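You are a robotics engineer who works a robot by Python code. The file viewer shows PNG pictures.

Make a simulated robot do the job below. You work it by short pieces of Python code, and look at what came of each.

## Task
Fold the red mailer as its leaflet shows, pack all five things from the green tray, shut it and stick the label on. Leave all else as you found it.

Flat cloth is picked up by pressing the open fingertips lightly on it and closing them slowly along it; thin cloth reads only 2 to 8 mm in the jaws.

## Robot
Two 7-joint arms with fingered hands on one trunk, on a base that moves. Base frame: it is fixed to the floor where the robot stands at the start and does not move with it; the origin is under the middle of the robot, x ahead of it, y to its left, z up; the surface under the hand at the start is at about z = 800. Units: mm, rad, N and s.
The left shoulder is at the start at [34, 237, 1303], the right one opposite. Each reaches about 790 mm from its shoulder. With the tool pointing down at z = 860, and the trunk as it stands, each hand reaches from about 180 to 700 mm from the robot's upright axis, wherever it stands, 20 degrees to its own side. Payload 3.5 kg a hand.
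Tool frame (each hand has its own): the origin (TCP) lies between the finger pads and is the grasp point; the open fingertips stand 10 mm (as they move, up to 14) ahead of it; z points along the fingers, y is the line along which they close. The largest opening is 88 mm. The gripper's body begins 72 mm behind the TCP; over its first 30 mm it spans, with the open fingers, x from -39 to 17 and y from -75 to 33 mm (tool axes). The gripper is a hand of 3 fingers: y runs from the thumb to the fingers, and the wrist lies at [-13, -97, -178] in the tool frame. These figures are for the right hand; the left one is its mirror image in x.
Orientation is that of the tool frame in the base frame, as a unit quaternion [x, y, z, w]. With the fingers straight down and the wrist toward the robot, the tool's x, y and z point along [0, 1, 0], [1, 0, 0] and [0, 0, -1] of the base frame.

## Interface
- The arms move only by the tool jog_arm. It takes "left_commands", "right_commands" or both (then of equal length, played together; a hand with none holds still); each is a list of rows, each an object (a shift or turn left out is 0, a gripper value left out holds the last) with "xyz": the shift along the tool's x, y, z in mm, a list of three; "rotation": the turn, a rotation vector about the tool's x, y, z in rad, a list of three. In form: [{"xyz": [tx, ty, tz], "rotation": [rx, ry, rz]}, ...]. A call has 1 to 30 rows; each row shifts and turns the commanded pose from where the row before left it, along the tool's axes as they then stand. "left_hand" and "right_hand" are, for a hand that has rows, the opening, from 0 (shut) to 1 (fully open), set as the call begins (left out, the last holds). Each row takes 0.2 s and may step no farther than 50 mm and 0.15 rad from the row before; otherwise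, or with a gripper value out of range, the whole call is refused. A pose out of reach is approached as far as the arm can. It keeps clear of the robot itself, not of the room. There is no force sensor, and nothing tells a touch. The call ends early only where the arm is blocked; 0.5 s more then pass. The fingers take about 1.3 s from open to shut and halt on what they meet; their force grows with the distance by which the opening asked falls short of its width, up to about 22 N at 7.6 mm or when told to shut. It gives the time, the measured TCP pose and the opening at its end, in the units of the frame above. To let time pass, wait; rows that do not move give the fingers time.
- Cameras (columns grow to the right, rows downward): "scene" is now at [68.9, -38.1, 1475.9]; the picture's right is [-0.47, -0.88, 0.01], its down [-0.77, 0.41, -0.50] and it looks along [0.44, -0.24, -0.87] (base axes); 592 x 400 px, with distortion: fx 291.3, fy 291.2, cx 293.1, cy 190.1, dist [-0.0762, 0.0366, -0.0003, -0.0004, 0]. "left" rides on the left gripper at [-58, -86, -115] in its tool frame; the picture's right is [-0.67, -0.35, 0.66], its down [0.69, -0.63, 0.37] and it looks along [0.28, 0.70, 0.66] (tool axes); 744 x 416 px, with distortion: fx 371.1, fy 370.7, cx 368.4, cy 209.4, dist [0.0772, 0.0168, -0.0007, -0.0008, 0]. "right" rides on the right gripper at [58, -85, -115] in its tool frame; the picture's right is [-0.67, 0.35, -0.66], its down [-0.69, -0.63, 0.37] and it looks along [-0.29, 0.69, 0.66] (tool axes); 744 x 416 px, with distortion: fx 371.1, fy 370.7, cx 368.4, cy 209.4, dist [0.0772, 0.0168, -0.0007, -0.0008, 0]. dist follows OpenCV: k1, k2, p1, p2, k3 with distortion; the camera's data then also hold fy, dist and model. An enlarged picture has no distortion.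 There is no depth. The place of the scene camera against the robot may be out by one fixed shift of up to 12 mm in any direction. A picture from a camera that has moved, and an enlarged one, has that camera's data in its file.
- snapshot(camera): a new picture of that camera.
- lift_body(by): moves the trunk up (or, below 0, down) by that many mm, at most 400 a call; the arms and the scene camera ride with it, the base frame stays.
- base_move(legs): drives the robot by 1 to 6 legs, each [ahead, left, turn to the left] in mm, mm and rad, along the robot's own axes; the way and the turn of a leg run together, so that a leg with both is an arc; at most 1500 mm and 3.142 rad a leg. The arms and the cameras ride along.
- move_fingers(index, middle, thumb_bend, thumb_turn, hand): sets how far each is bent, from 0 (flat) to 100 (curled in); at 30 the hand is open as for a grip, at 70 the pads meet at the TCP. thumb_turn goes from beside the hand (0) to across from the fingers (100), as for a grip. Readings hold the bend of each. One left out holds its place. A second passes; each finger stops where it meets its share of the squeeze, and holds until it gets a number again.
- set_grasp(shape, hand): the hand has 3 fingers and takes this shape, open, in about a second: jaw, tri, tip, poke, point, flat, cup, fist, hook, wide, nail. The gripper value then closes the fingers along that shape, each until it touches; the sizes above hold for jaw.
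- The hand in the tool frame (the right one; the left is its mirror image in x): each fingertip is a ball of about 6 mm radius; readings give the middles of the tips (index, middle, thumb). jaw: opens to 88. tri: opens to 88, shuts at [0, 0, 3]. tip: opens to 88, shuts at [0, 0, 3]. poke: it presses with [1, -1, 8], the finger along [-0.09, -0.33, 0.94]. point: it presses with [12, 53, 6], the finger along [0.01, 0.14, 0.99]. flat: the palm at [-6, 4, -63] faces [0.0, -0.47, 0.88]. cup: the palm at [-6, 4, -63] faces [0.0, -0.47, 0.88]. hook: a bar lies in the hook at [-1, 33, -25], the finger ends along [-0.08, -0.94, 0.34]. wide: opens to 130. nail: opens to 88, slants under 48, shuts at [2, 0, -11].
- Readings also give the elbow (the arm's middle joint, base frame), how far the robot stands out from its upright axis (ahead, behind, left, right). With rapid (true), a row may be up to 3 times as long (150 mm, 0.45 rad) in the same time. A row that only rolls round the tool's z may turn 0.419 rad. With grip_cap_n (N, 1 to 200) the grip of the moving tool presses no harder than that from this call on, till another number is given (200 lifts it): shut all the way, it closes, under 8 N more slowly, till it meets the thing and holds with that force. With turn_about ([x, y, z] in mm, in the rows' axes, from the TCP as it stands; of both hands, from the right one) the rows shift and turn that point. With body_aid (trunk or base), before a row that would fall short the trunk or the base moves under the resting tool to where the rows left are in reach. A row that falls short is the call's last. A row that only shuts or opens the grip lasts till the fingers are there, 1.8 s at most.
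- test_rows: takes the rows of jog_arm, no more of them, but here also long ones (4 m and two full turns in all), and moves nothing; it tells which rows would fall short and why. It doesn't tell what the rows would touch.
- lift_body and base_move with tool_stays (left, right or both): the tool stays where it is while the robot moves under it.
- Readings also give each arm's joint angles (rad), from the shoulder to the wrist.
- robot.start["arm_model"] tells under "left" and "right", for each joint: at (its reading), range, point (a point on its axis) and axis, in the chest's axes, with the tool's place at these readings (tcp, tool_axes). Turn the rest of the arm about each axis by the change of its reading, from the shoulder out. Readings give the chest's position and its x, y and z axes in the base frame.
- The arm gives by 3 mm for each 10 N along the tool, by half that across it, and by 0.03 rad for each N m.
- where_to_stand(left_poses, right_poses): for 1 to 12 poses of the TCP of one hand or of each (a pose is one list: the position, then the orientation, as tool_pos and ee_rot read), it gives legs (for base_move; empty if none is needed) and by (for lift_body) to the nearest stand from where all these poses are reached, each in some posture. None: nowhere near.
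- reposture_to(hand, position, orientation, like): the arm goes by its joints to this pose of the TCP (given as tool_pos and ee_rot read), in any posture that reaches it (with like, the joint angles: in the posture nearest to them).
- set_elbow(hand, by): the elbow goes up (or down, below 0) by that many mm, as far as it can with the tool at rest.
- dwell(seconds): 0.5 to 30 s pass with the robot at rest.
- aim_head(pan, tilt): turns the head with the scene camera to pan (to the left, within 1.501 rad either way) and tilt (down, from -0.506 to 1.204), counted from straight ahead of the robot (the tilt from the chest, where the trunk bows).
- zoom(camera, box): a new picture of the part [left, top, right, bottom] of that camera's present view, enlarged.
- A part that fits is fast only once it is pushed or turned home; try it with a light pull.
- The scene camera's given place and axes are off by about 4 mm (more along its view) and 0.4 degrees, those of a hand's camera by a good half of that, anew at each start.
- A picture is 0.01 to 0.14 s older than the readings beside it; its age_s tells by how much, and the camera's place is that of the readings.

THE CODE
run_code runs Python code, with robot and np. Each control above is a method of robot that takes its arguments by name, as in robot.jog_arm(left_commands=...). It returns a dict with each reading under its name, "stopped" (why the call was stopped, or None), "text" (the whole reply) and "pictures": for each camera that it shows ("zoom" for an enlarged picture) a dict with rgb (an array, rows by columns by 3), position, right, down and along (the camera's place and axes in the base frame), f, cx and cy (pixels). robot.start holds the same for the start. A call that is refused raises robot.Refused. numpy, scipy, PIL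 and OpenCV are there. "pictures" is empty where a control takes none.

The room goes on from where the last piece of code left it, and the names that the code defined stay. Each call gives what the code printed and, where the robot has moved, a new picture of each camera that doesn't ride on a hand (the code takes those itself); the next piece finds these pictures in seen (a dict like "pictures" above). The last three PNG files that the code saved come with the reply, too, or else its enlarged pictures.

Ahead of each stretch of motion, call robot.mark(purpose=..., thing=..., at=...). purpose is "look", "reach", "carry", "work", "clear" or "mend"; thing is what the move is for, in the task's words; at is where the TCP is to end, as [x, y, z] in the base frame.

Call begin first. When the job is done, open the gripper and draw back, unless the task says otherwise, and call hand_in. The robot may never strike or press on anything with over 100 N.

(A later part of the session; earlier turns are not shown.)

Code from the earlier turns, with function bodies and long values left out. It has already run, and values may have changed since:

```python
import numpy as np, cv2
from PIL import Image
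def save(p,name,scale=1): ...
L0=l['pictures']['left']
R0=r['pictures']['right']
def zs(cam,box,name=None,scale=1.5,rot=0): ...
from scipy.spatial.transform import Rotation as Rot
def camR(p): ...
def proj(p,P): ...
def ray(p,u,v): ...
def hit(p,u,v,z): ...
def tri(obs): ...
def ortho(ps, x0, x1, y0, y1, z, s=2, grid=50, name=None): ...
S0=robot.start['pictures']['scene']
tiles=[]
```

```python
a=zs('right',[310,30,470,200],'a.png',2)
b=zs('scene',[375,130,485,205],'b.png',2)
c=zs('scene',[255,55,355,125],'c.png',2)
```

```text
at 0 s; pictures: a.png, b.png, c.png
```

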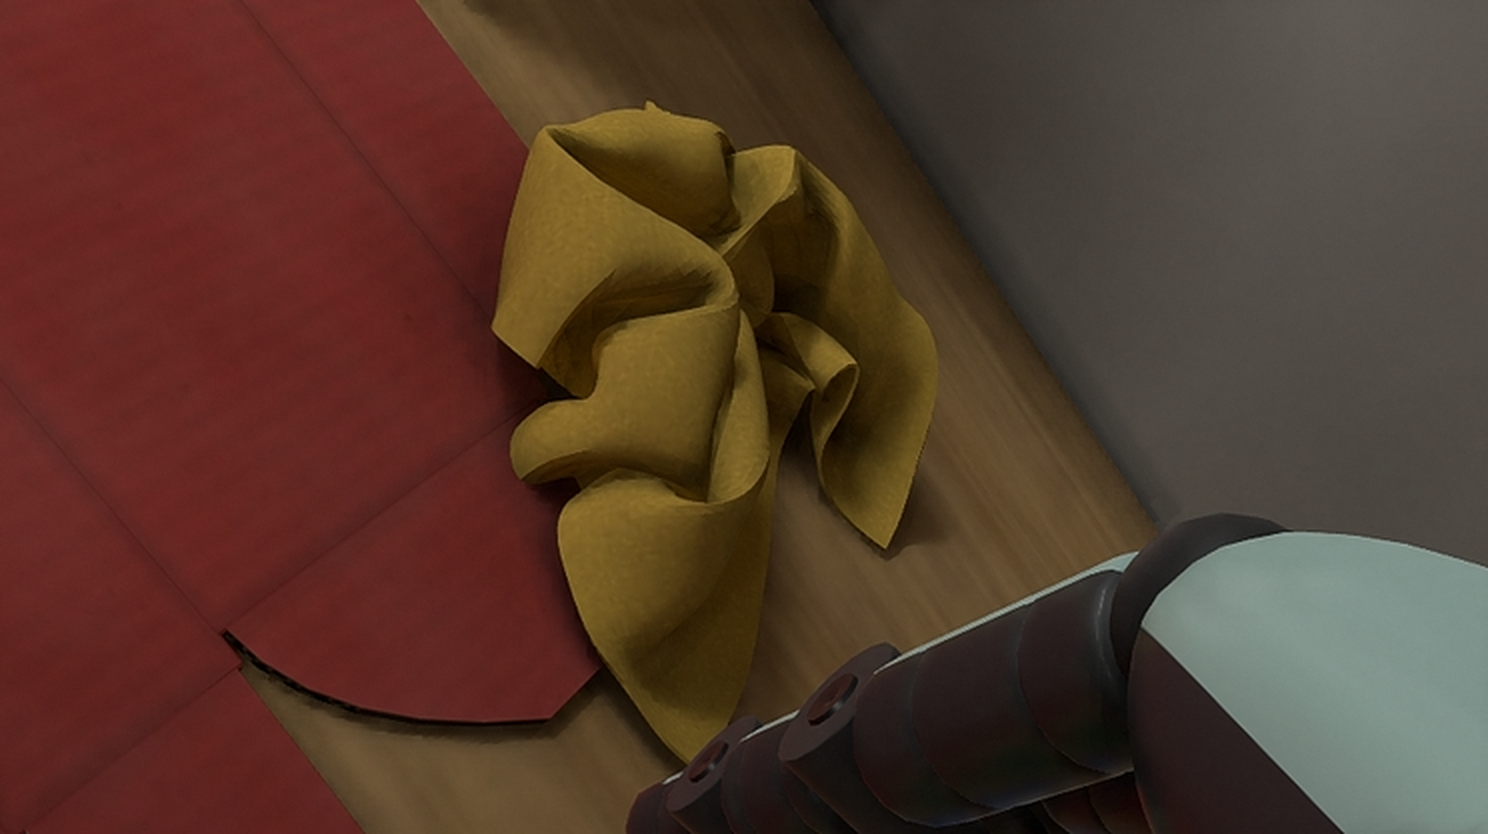

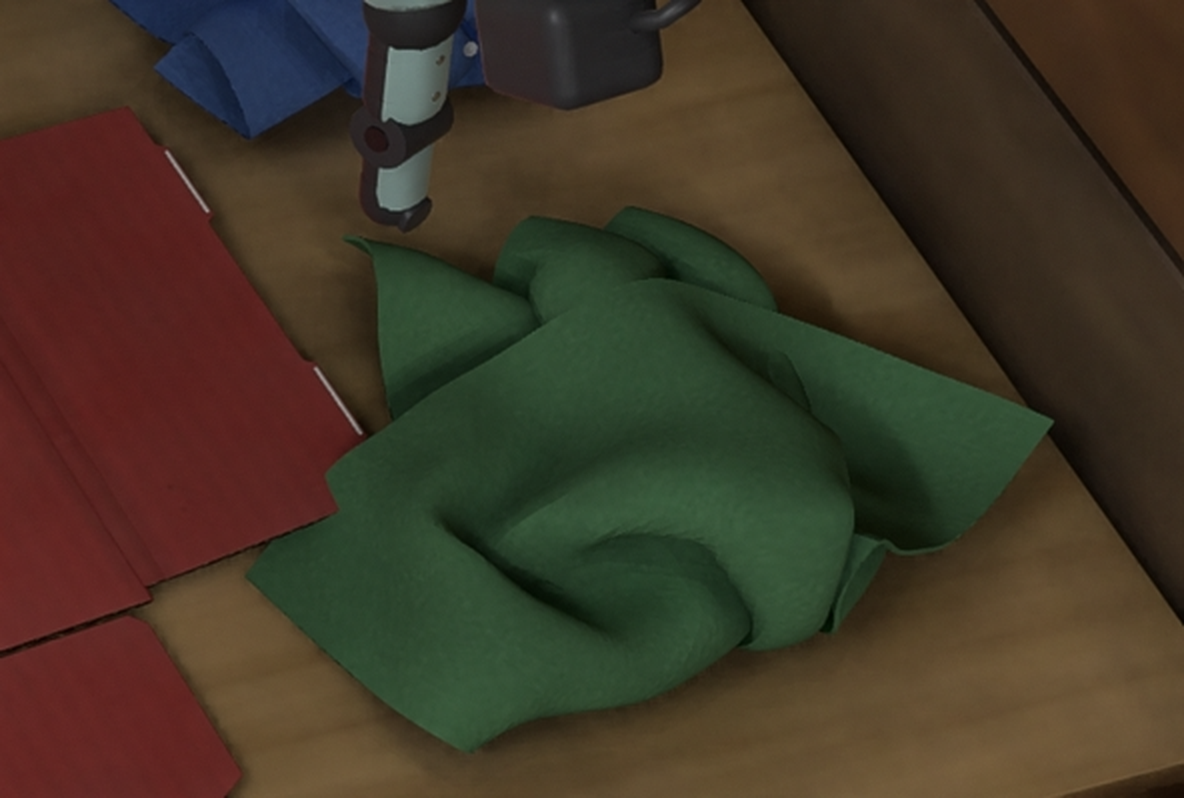

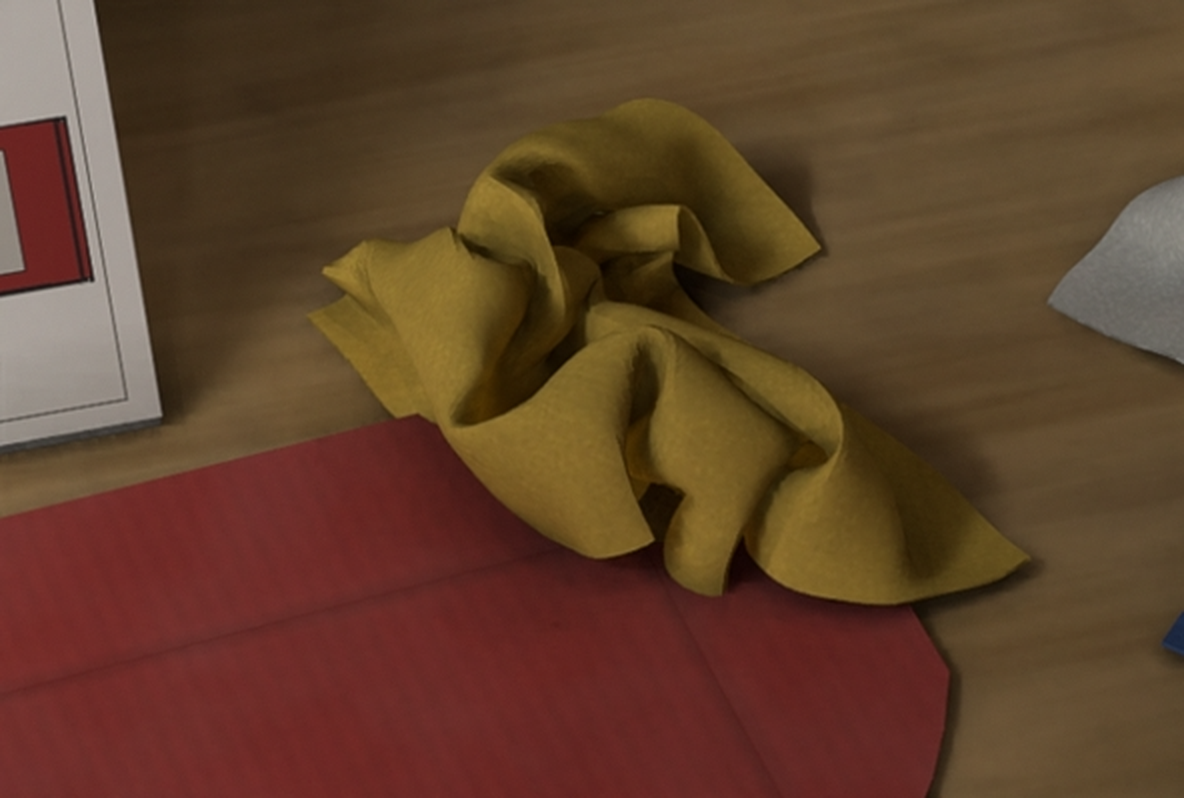

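```python
class Fr:
    def __init__(s,x,y,a,z=800.): s.o=np.array([x,y,z],float); s.a=a; s.R=Rot.from_euler('z',a).as_matrix()
    def w(s,P): return np.asarray(P,float)@s.R.T+s.o
    def l(s,P): return (np.asarray(P,float)-s.o)@s.R
def orthoF(ps,F,u0,u1,v0,v1,h=0,s=2,grid=20,name=None,gain=1.0):
    xs=np.arange(u1,u0,-1/s); ys=np.arange(v1,v0,-1/s)
    X,Y=np.meshgrid(xs,ys,indexing='ij'); P=F.w(np.c_[X.ravel(),Y.ravel(),np.full(X.size,h)])
    out=np.zeros(X.shape+(3,),np.uint8)
    if isinstance(ps,dict): ps=[ps]
    for p in ps:
        uv=proj(p,P).reshape(X.shape+(2,)).astype(np.float32); im=np.asarray(p['rgb']).astype(np.uint8)
        o=cv2.remap(im,uv[...,0],uv[...,1],cv2.INTER_CUBIC)
        m=(uv[...,0]>1)&(uv[...,1]>1)&(uv[...,0]<im.shape[1]-2)&(uv[...,1]<im.shape[0]-2)
        out[m]=o[m]
    out=np.clip(out.astype(float)*gain,0,255).astype(np.uint8)
    raw=out.copy()
    if grid:
        for x in np.arange(np.ceil(u0/grid)*grid,u1,grid):
            r=int(round((u1-x)*s)); cv2.putText(out,str(int(x)),(2,r-2),0,0.4,(255,255,0),1)
            for y in np.arange(np.ceil(v0/grid)*grid,v1,grid):
                c=int(round((v1-y)*s)); cv2.drawMarker(out,(c,r),(0,255,255),cv2.MARKER_CROSS,4,1)
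        for y in np.arange(np.ceil(v0/grid)*grid,v1,grid):
            c=int(round((v1-y)*s)); cv2.putText(out,str(int(y)),(c-10,12),0,0.35,(255,255,0),1)
    if name: Image.fromarray(out).save(name)
    return raw
def scan(cam,box,w=98):
    ts=[]; W,H=(592,400) if cam=='scene' else (744,416)
    h=w*H/W
    for u in np.arange(box[0],box[2],w*0.9):
        for v in np.arange(box[1],box[3],h*0.9):
            uu=min(u,W-w); vv=min(v,H-h)
            ts.append(robot.zoom(camera=cam,box=[int(uu),int(vv),int(uu+w),int(vv+h)])['pictures']['zoom'])
    return ts
T0=scan('scene',[195,80,420,265])
B=Fr(400,-281,np.radians(-7.7))
o=orthoF(T0,B,-170,380,-300,300,h=2,s=2.5,name='a.png',gain=1.6)
o=orthoF(T0,B,-170,170,0,300,h=2,s=4,name='b.png',gain=1.6)
o=orthoF(T0,B,-170,170,-300,0,h=2,s=4,name='c.png',gain=1.8)
```

```text
at 0 s; pictures: a.png, b.png, c.png
```

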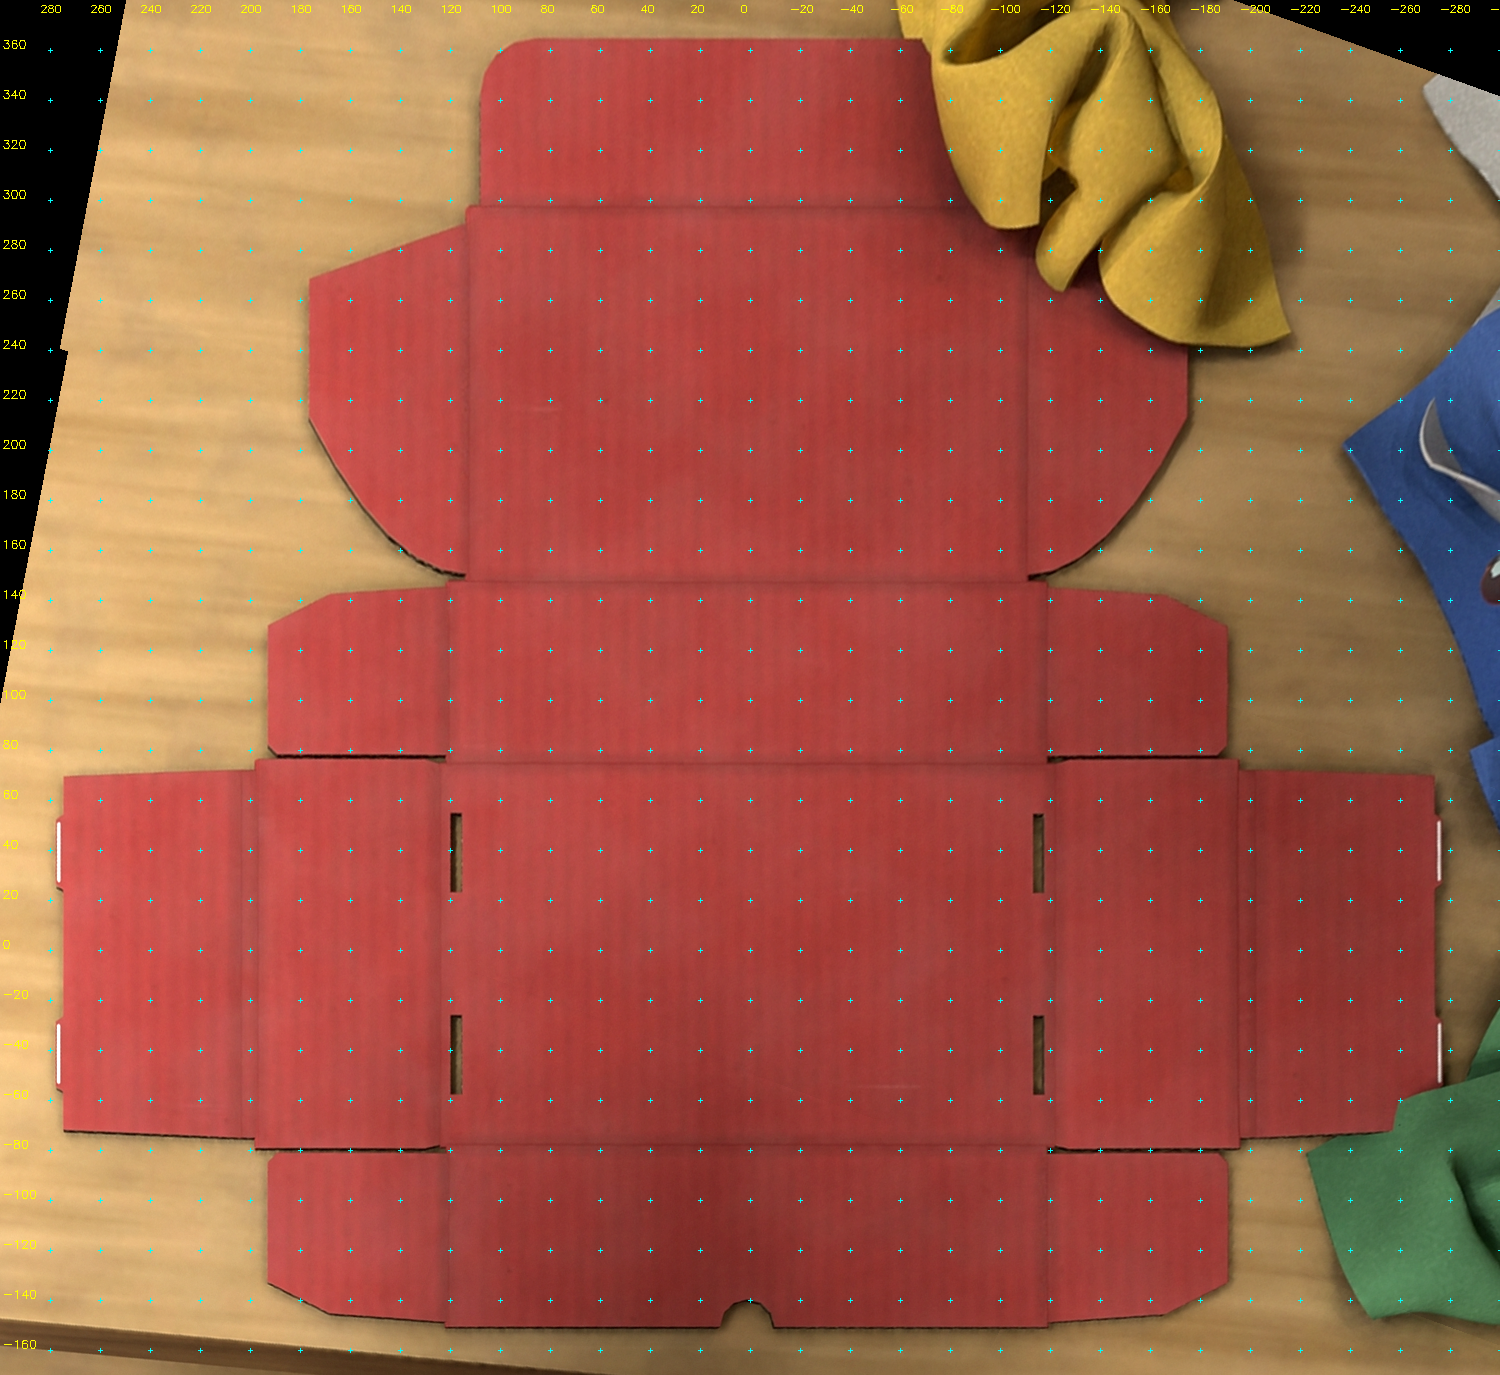

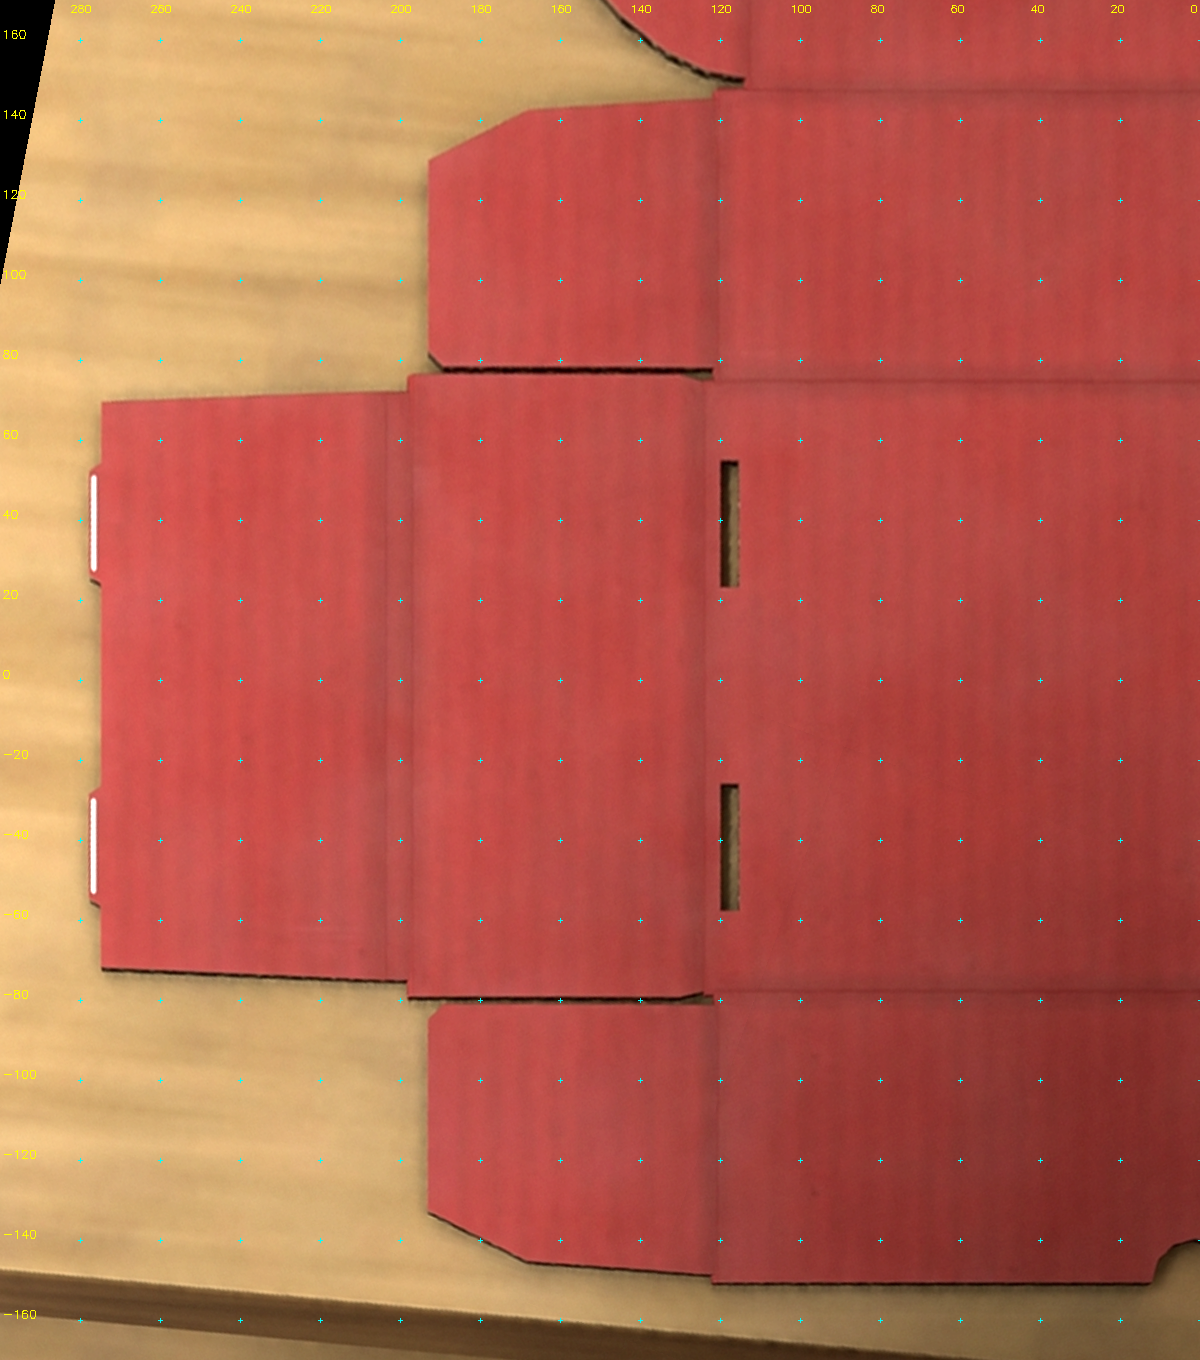

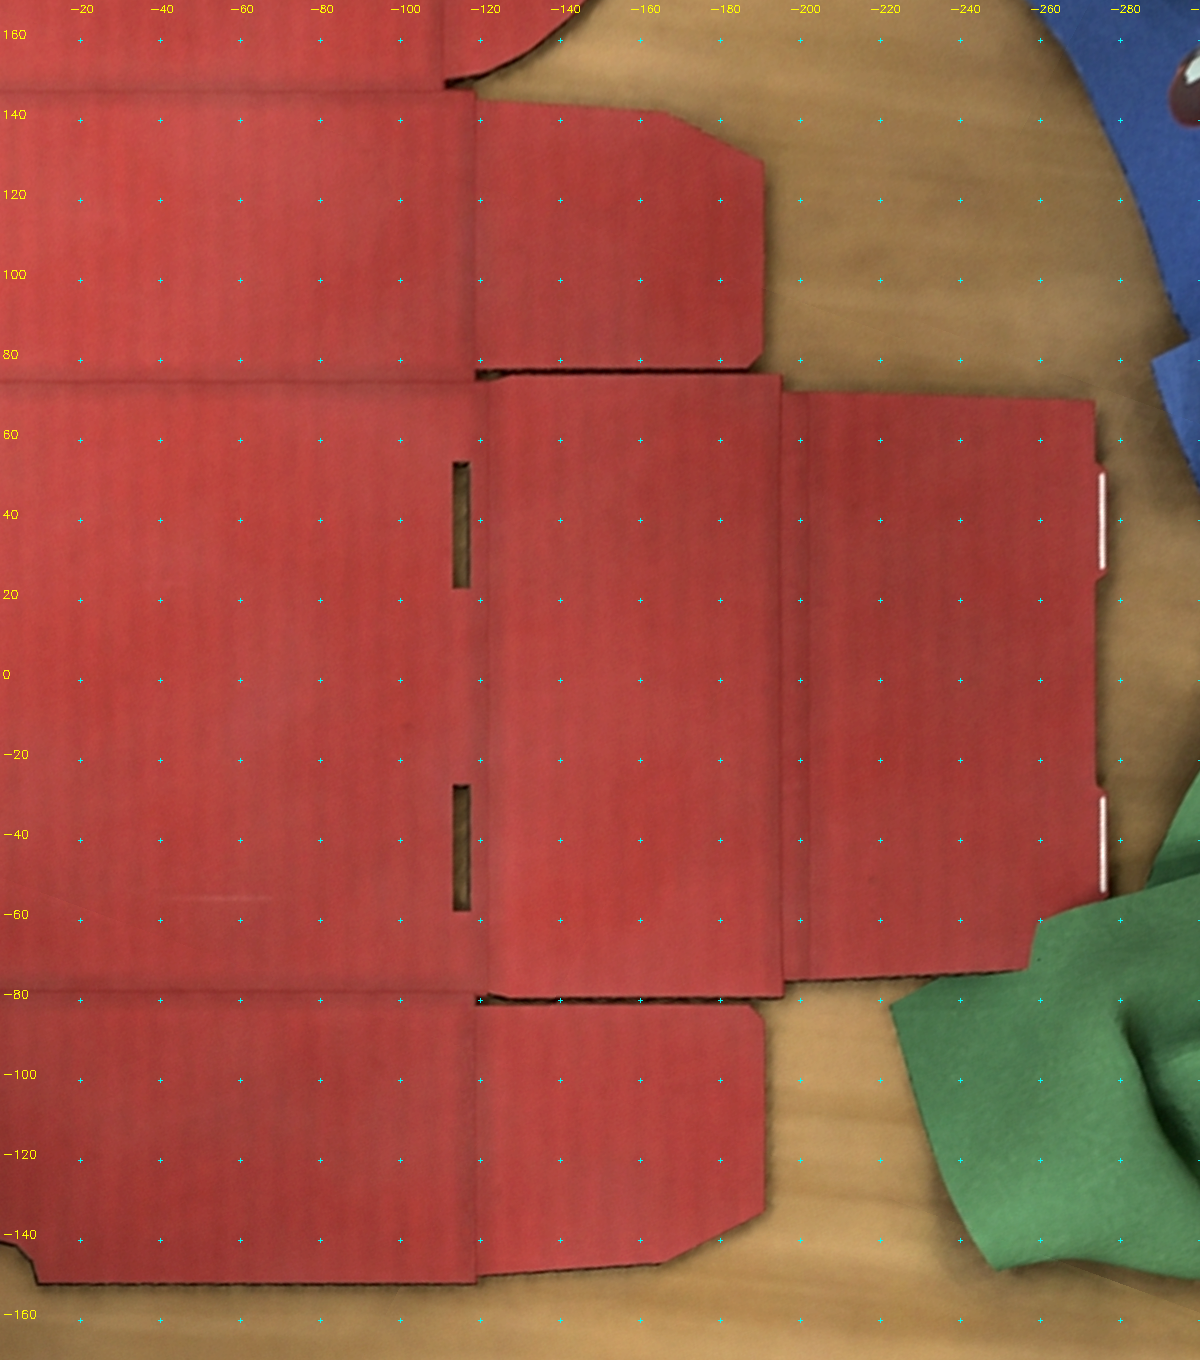

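```python
B=Fr(*B.w([-1.5,1,0])[:2],np.radians(-7.7)); print(B.o)
a=zs('scene',[375,70,485,160],'a.png',2)
b=zs('scene',[350,170,592,330],'b.png',2)
c=zs('right',[230,130,520,416],'c.png',2)
```

```text
[ 398.64751139 -279.80803752  800.        ]
at 0 s; pictures: a.png, b.png, c.png
```

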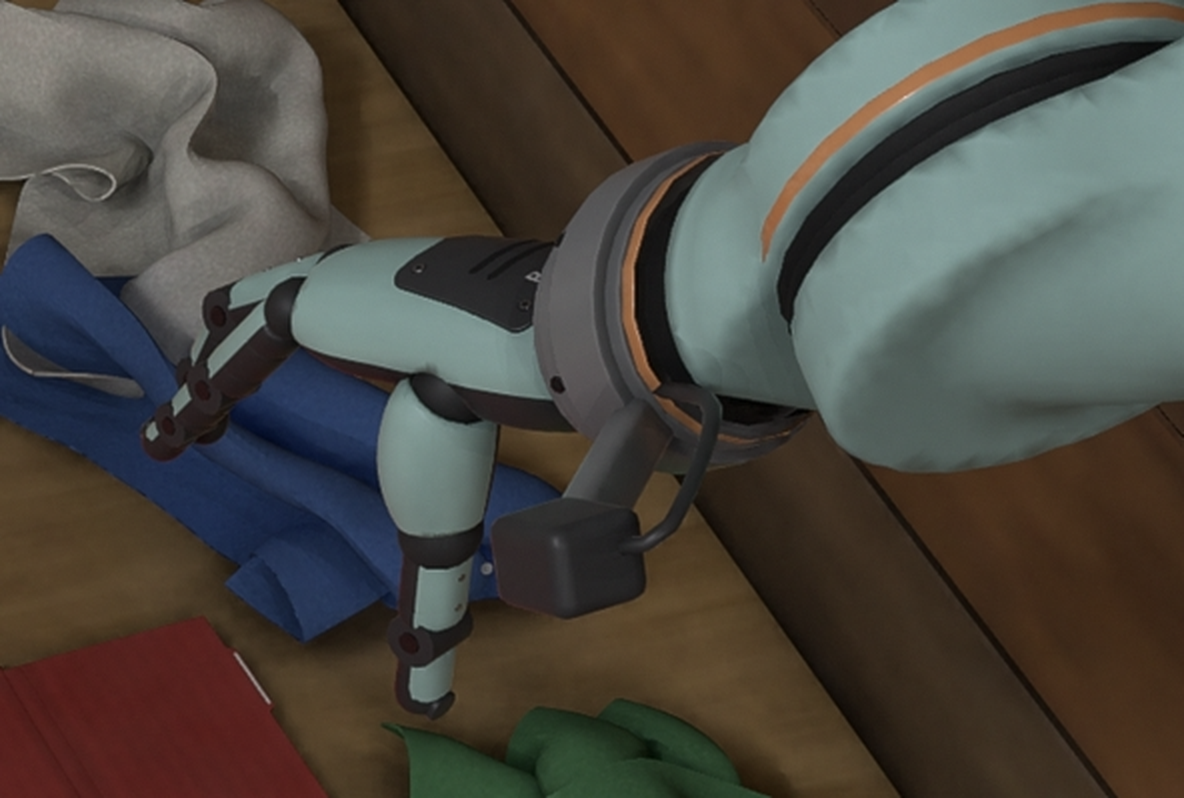

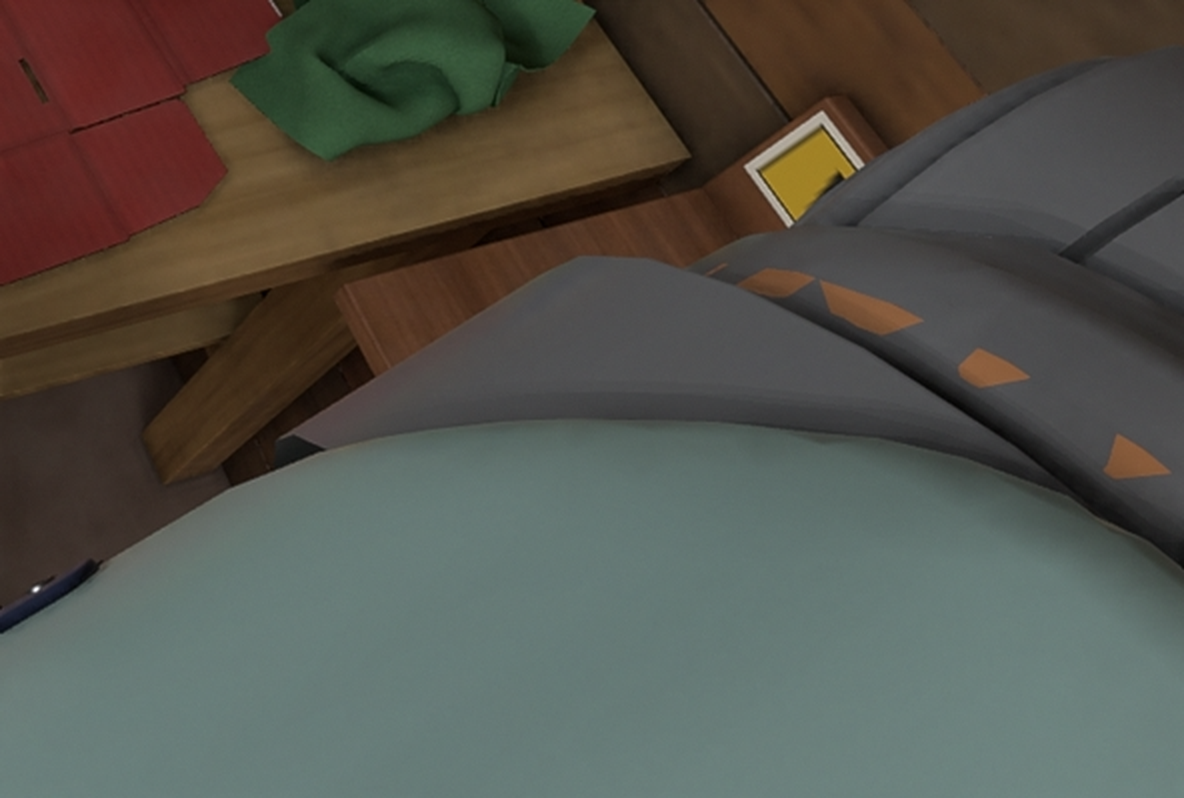

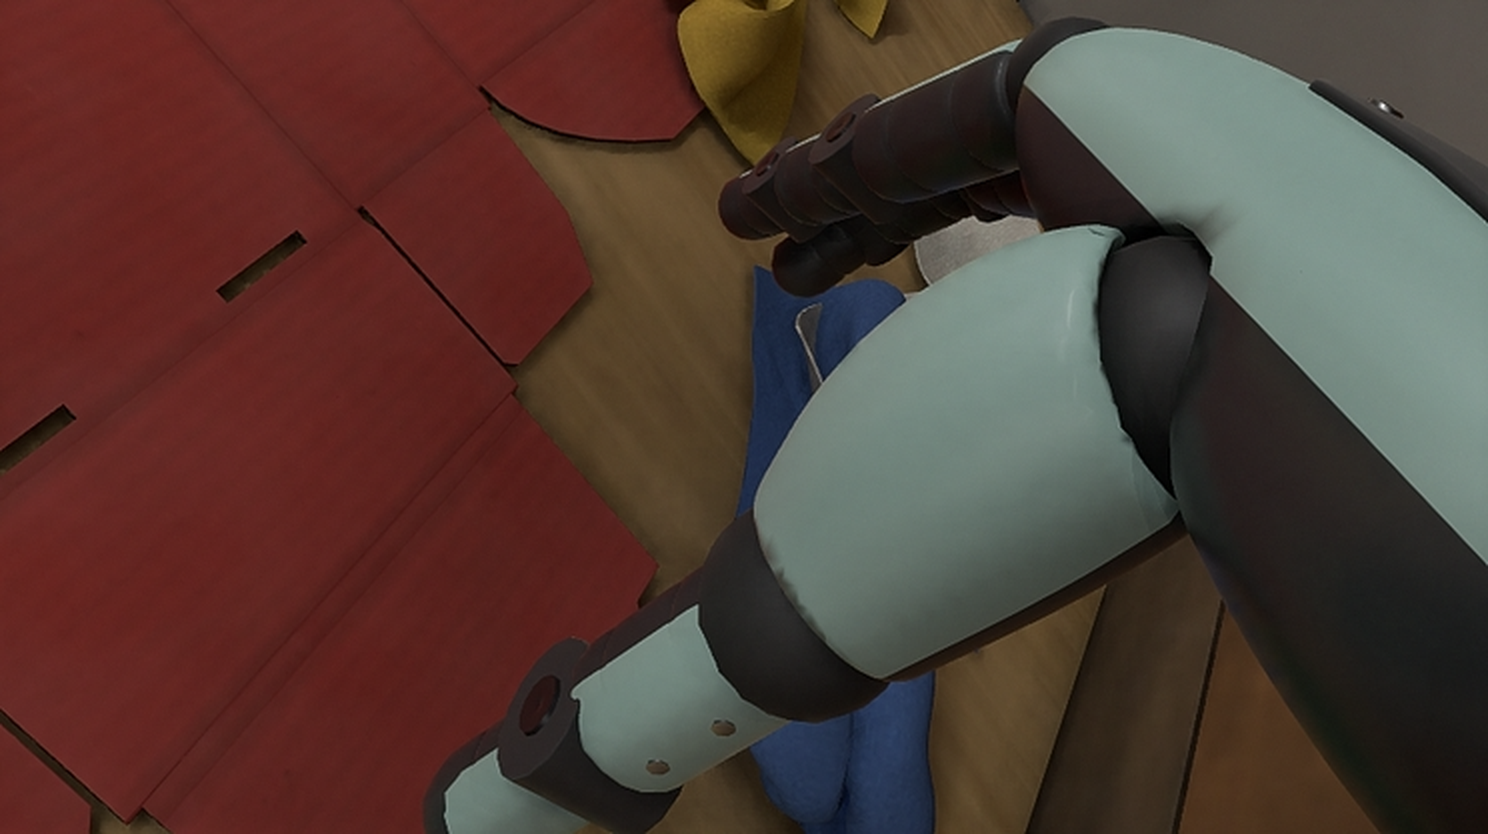

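```python
a=zs('scene',[148,85,192,125],'a.png',2)
b=zs('scene',[378,95,430,155],'b.png',2)
c=zs('left',[300,170,400,240],'c.png',2)
```

```text
at 0 s; pictures: a.png, b.png, c.png
```

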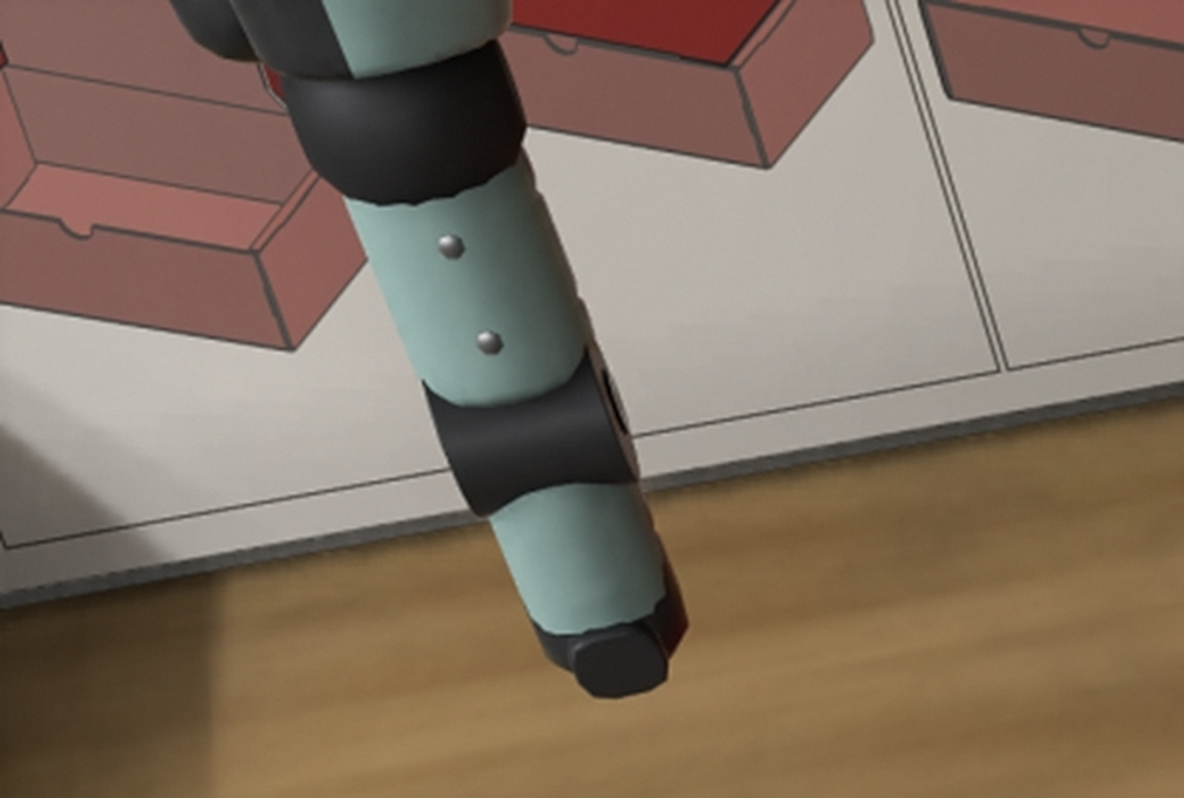

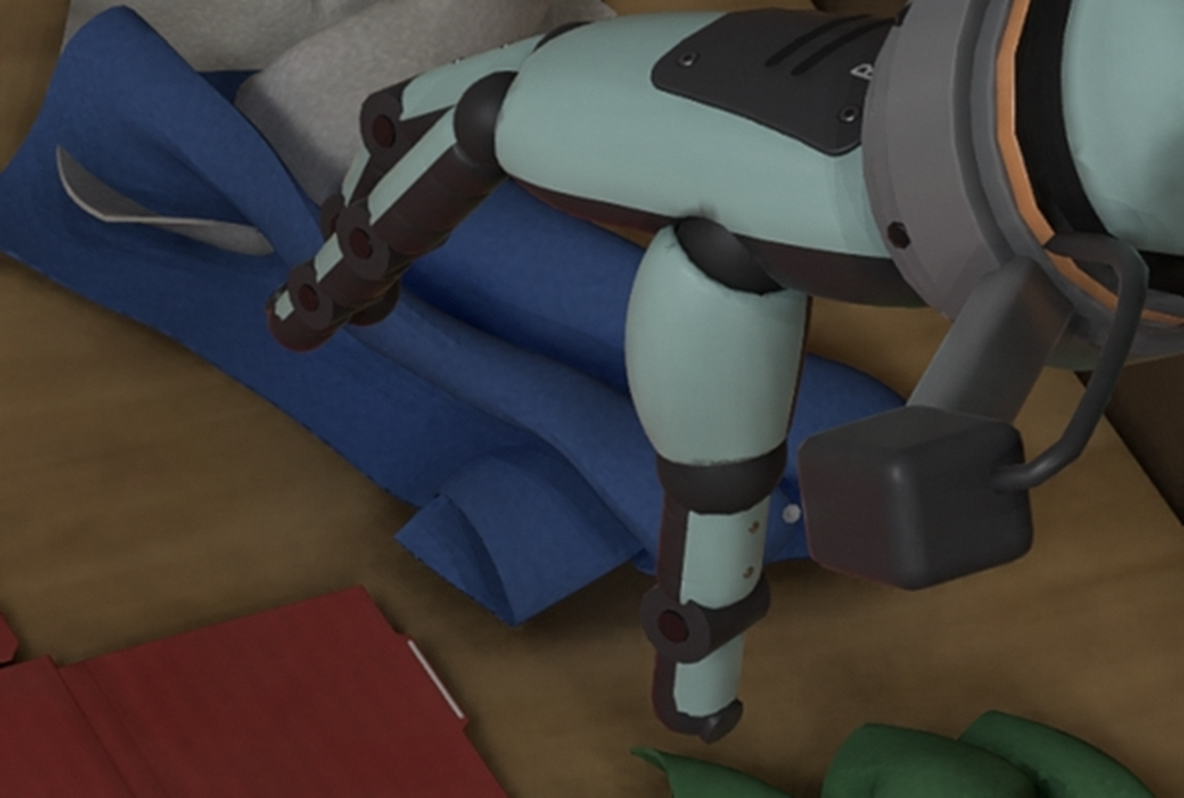

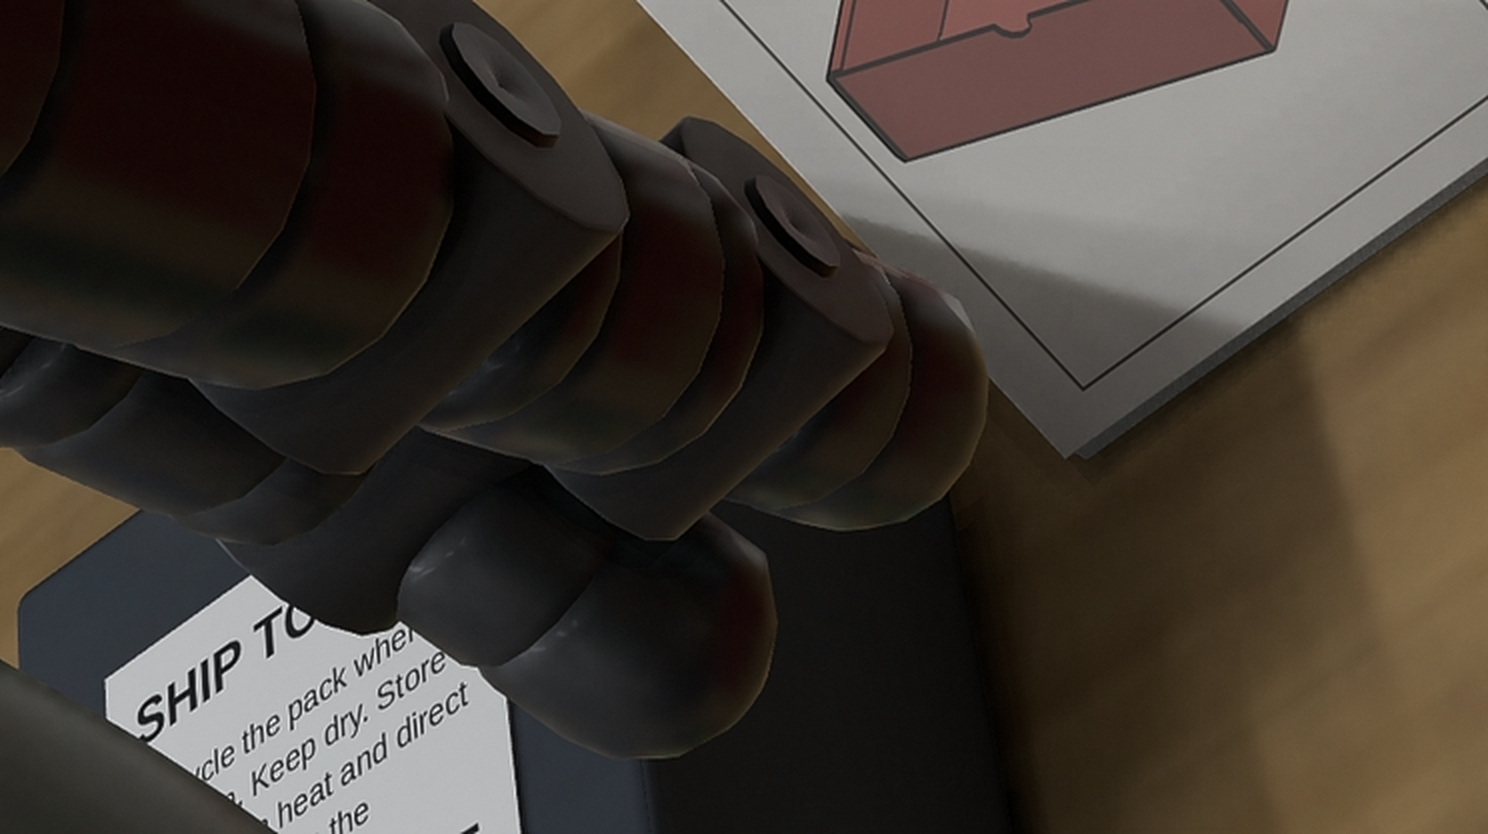

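```python
cz=zs('right',[230,130,520,416])
st=robot.start
def pose(st,h): return np.array(st[h+'_tool_pos'],float), Rot.from_quat(st[h+'_ee_rot']).as_matrix()
pR,RR=pose(st,'right')
pts={'iMCP':((487,118),(1060,75)),'iPIPax':((360,241),(838,130)),'iDIPax':((308,297),(767,164)),'itip':((298,322),(752,205)),'tbase':((730,250),(1160,320)),'tMCP':((720,470),(790,610)),'tIPax':((674,624),(540,704))}
for k,(s_,r_) in pts.items():
    X,e=tri([(b,s_[0]/2,s_[1]/2),(cz,r_[0]/2,r_[1]/2)])
    print(k,np.round((X-pR)@RR,1),e)
# scene offset from fingertip readings
print(proj(b,pR+RR@np.array([5.3,48.8,2.4]))*2, proj(b,pR+RR@np.array([-0.6,-50.3,0.9]))*2, proj(cz,pR+RR@np.array([5.3,48.8,2.4]))*2,proj(cz,pR+RR@np.array([-8.5,49.8,3.1]))*2)
# side view of hand in plane x_tool = 0 and 8
def planeview(p,o,ex,ey,a0,a1,b0,b1,s=5,name=None,grid=10):
    A,Bv=np.meshgrid(np.arange(a0,a1,1/s),np.arange(b0,b1,1/s))
    P=o+A.reshape(-1,1)*ex+Bv.reshape(-1,1)*ey
    out=np.zeros(A.shape+(3,),np.uint8)
    for q in ([p] if isinstance(p,dict) else p):
        uv=proj(q,P).reshape(A.shape+(2,)).astype(np.float32); im=np.asarray(q['rgb']).astype(np.uint8)
        oo=cv2.remap(im,uv[...,0],uv[...,1],cv2.INTER_CUBIC)
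        m=(uv[...,0]>1)&(uv[...,1]>1)&(uv[...,0]<im.shape[1]-2)&(uv[...,1]<im.shape[0]-2); out[m]=oo[m]
    out=np.clip(out*1.5,0,255).astype(np.uint8)
    for x in np.arange(np.ceil(a0/grid)*grid,a1,grid):
        cv2.putText(out,str(int(x)),(int((x-a0)*s)-8,12),0,0.35,(255,255,0),1)
        for y in np.arange(np.ceil(b0/grid)*grid,b1,grid): cv2.drawMarker(out,(int((x-a0)*s),int((y-b0)*s)),(0,255,255),cv2.MARKER_CROSS,4,1)
    for y in np.arange(np.ceil(b0/grid)*grid,b1,grid): cv2.putText(out,str(int(y)),(2,int((y-b0)*s)+3),0,0.35,(255,255,0),1)
    if name: Image.fromarray(out).save(name)
big=zs('scene',[375,60,495,160])
planeview([big,b],pR+RR@[3,0,0],RR[:,1],RR[:,2],-160,80,-230,20,s=4,name='a.png')
```

```text
iMCP [ 10.9  25.7 -61. ] [np.float64(1.7), np.float64(1.7)]
iPIPax [ 13.4  38.8 -23.8] [np.float64(1.2), np.float64(1.2)]
iDIPax [11.8 46.2 -3.5] [np.float64(1.4), np.float64(1.4)]
itip [ 4.8 51.8 10.5] [np.float64(1.9), np.float64(1.9)]
tbase [ 14.4 -26.8 -80. ] [np.float64(1.7), np.float64(1.7)]
tMCP [ -4.3 -30.6 -27.3] [np.float64(1.7), np.float64(1.7)]
tIPax [  1.8 -41.3  -0.5] [np.float64(0.5), np.float64(0.5)]
[[322.38602544 290.92402435]] [[719.82974562 664.45857029]] [[765.30760143 197.1143436 ]] [[816.63413919 250.55404533]]
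at 0 s; pictures: a.png
```

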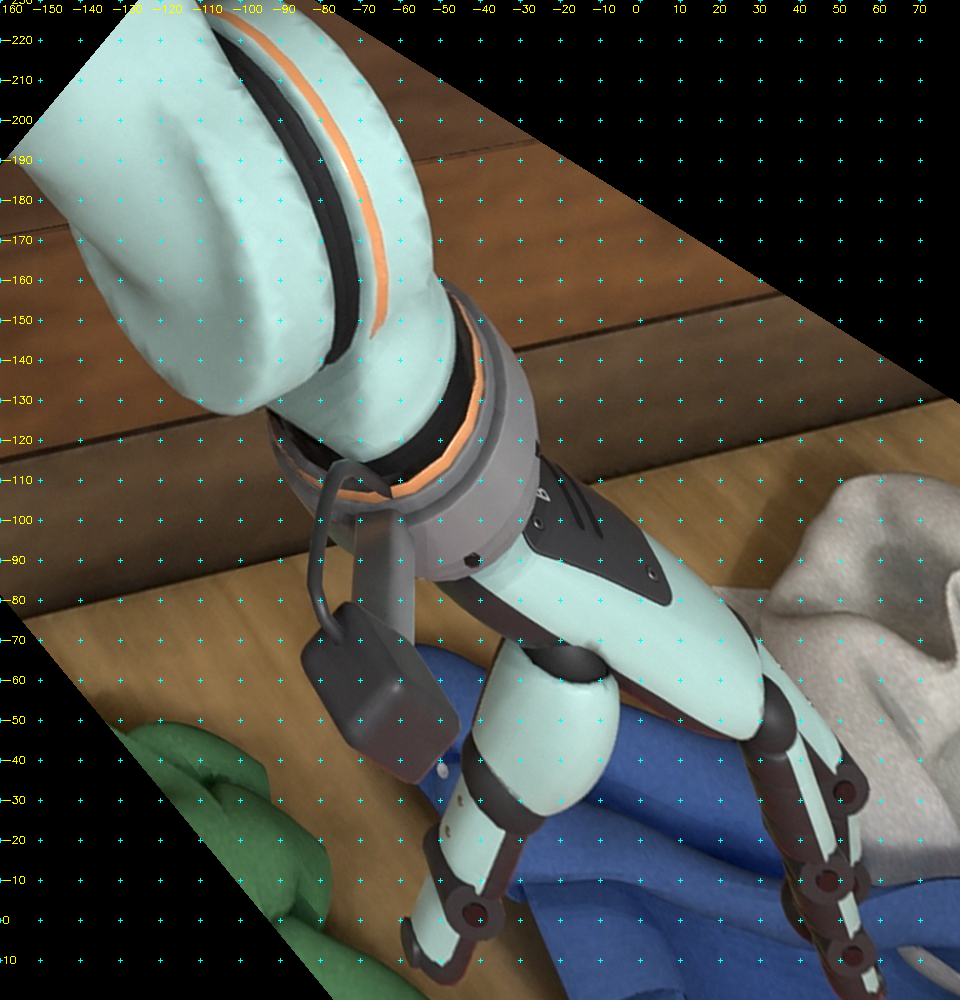

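```python
TR=scan('right',[0,0,400,416],w=186); TL=scan('left',[520,0,744,416],w=186)
feat={'slotRB':(40,-116.3),'slotRF':(-40,-116.3),'cornRB':(76,-121),'cornRF':(-78,-121),'earRtip':(131,-191.7),'wingRroot':(149,-114),'outRB':(76,-196.5),'wingRc':(214,-175.5),
      'flapL':(358,100),'lidL':(297,111),'wingLa':(270,175.5),'wingLb':(214,175.5),'earLa':(131,191.7),'earLb':(143,167),'inLB':(71,273.6)}
def patch(ps,u,v,r=12,s=6,F=None,h=2): return orthoF(ps,F or B,u-r,u+r,v-r,v+r,h=h,s=s,grid=0)
def redness(im):
    im=im.astype(np.float32); return (im[...,0]-im[...,1])/(im.sum(2)+30)
obs=[]
rows=[]
for k,(u,v) in feat.items():
    hs,hp=(TR,R0) if v<0 else (TL,L0)
    A=patch(T0,u,v,r=9); Bp=patch(hs,u,v,r=16)
    if (Bp.sum(2)==0).mean()>0.25: print(k,'off'); continue
    res=cv2.matchTemplate(redness(Bp),redness(A),cv2.TM_CCOEFF_NORMED); _,mx,_,loc=cv2.minMaxLoc(res)
    du=-(loc[1]-42)/6; dv=-(loc[0]-42)/6
    print(k,round(mx,2),round(du,2),round(dv,2))
    obs.append((k,u,v,du,dv,mx))
    rows.append(np.vstack([patch(T0,u,v,r=12,s=4),patch(hs,u,v,r=12,s=4)]))
Image.fromarray(np.clip(np.hstack(rows)*1.6,0,255).astype(np.uint8)).save('a.png')
zz=zs('right',[80,255,160,315],'b.png',2)
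```

```text
slotRB 0.94 6.0 -5.83
slotRF 0.95 -3.17 -6.33
cornRB 0.58 0.83 -5.5
cornRF 0.73 0.83 -6.83
earRtip 0.99 1.33 -5.33
wingRroot 0.84 0.83 -4.83
outRB 0.97 1.33 -5.83
wingRc 0.99 1.0 -4.5
flapL 0.99 0.33 -1.17
lidL 0.99 0.67 -1.33
wingLa 0.99 0.5 -1.67
wingLb 0.99 1.0 -1.83
earLa 0.99 1.17 -2.33
earLb 0.99 1.17 -2.17
inLB off
at 0 s; pictures: a.png, b.png
```

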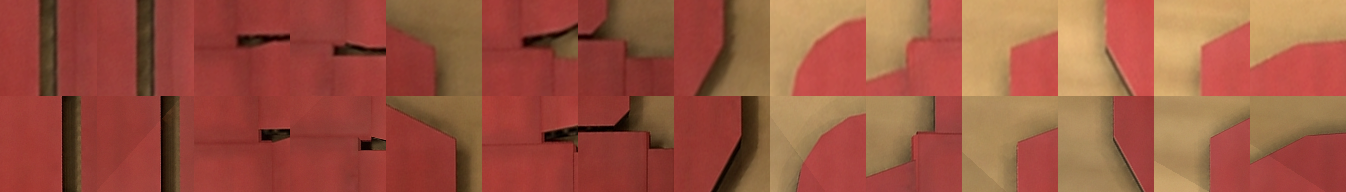

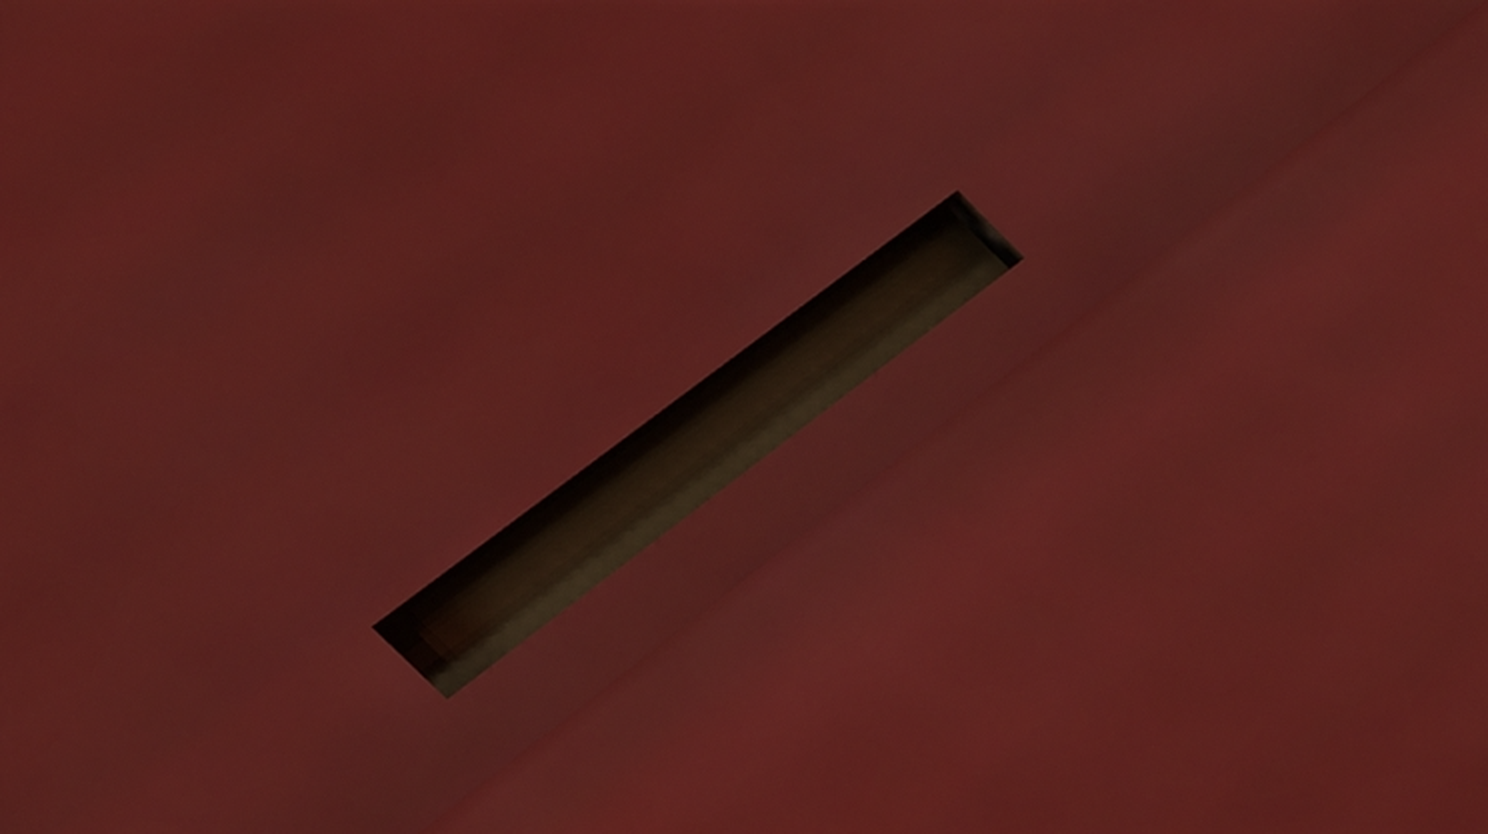

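```python
from scipy.optimize import least_squares
def adj(p,d):  # d: shift(3) in camera axes, rot(3) in camera axes
    q=dict(p); R=camR(p); q['position']=np.asarray(p['position'],float)+R.T@d[:3]
    R2=Rot.from_rotvec(d[3:]).as_matrix()@R; q['right'],q['down'],q['along']=R2; return q
ZLt=zs('scene',[148,85,192,125]); ZRt=b; 
ZLf=zs('left',[300,170,400,240]); ZRf=zs('right',[344,170,444,240],'a.png',2)
pL,RL=pose(st,'left')
im=np.asarray(ZLt['rgb']).copy(); uv=proj(ZLt,pL+RL@st['left_fingertips'][2])[0]; print(uv*2, ZLt['f']*6/np.linalg.norm(pL+RL@st['left_fingertips'][2]-ZLt['position'])*2)
for Z,pp,RRr,h,nm in((ZLf,pL,RL,'left','b.png'),(ZRf,pR,RR,'right','a.png')):
    im=np.clip(np.asarray(Z['rgb']).astype(float)*2,0,255).astype(np.uint8); im=cv2.resize(im,None,fx=2,fy=2)
    for t in st[h+'_fingertips'][:2]:
        P=pp+RRr@t; uv=proj(Z,P)[0]*2; cv2.circle(im,tuple(uv.astype(int)),int(2*Z['f']*6/np.linalg.norm(P-Z['position'])),(0,255,0),1)
    Image.fromarray(im).save(nm)
```

```text
[630.49672047 578.8725005 ] 59.091563955778135
at 0 s; pictures: b.png, a.png
```

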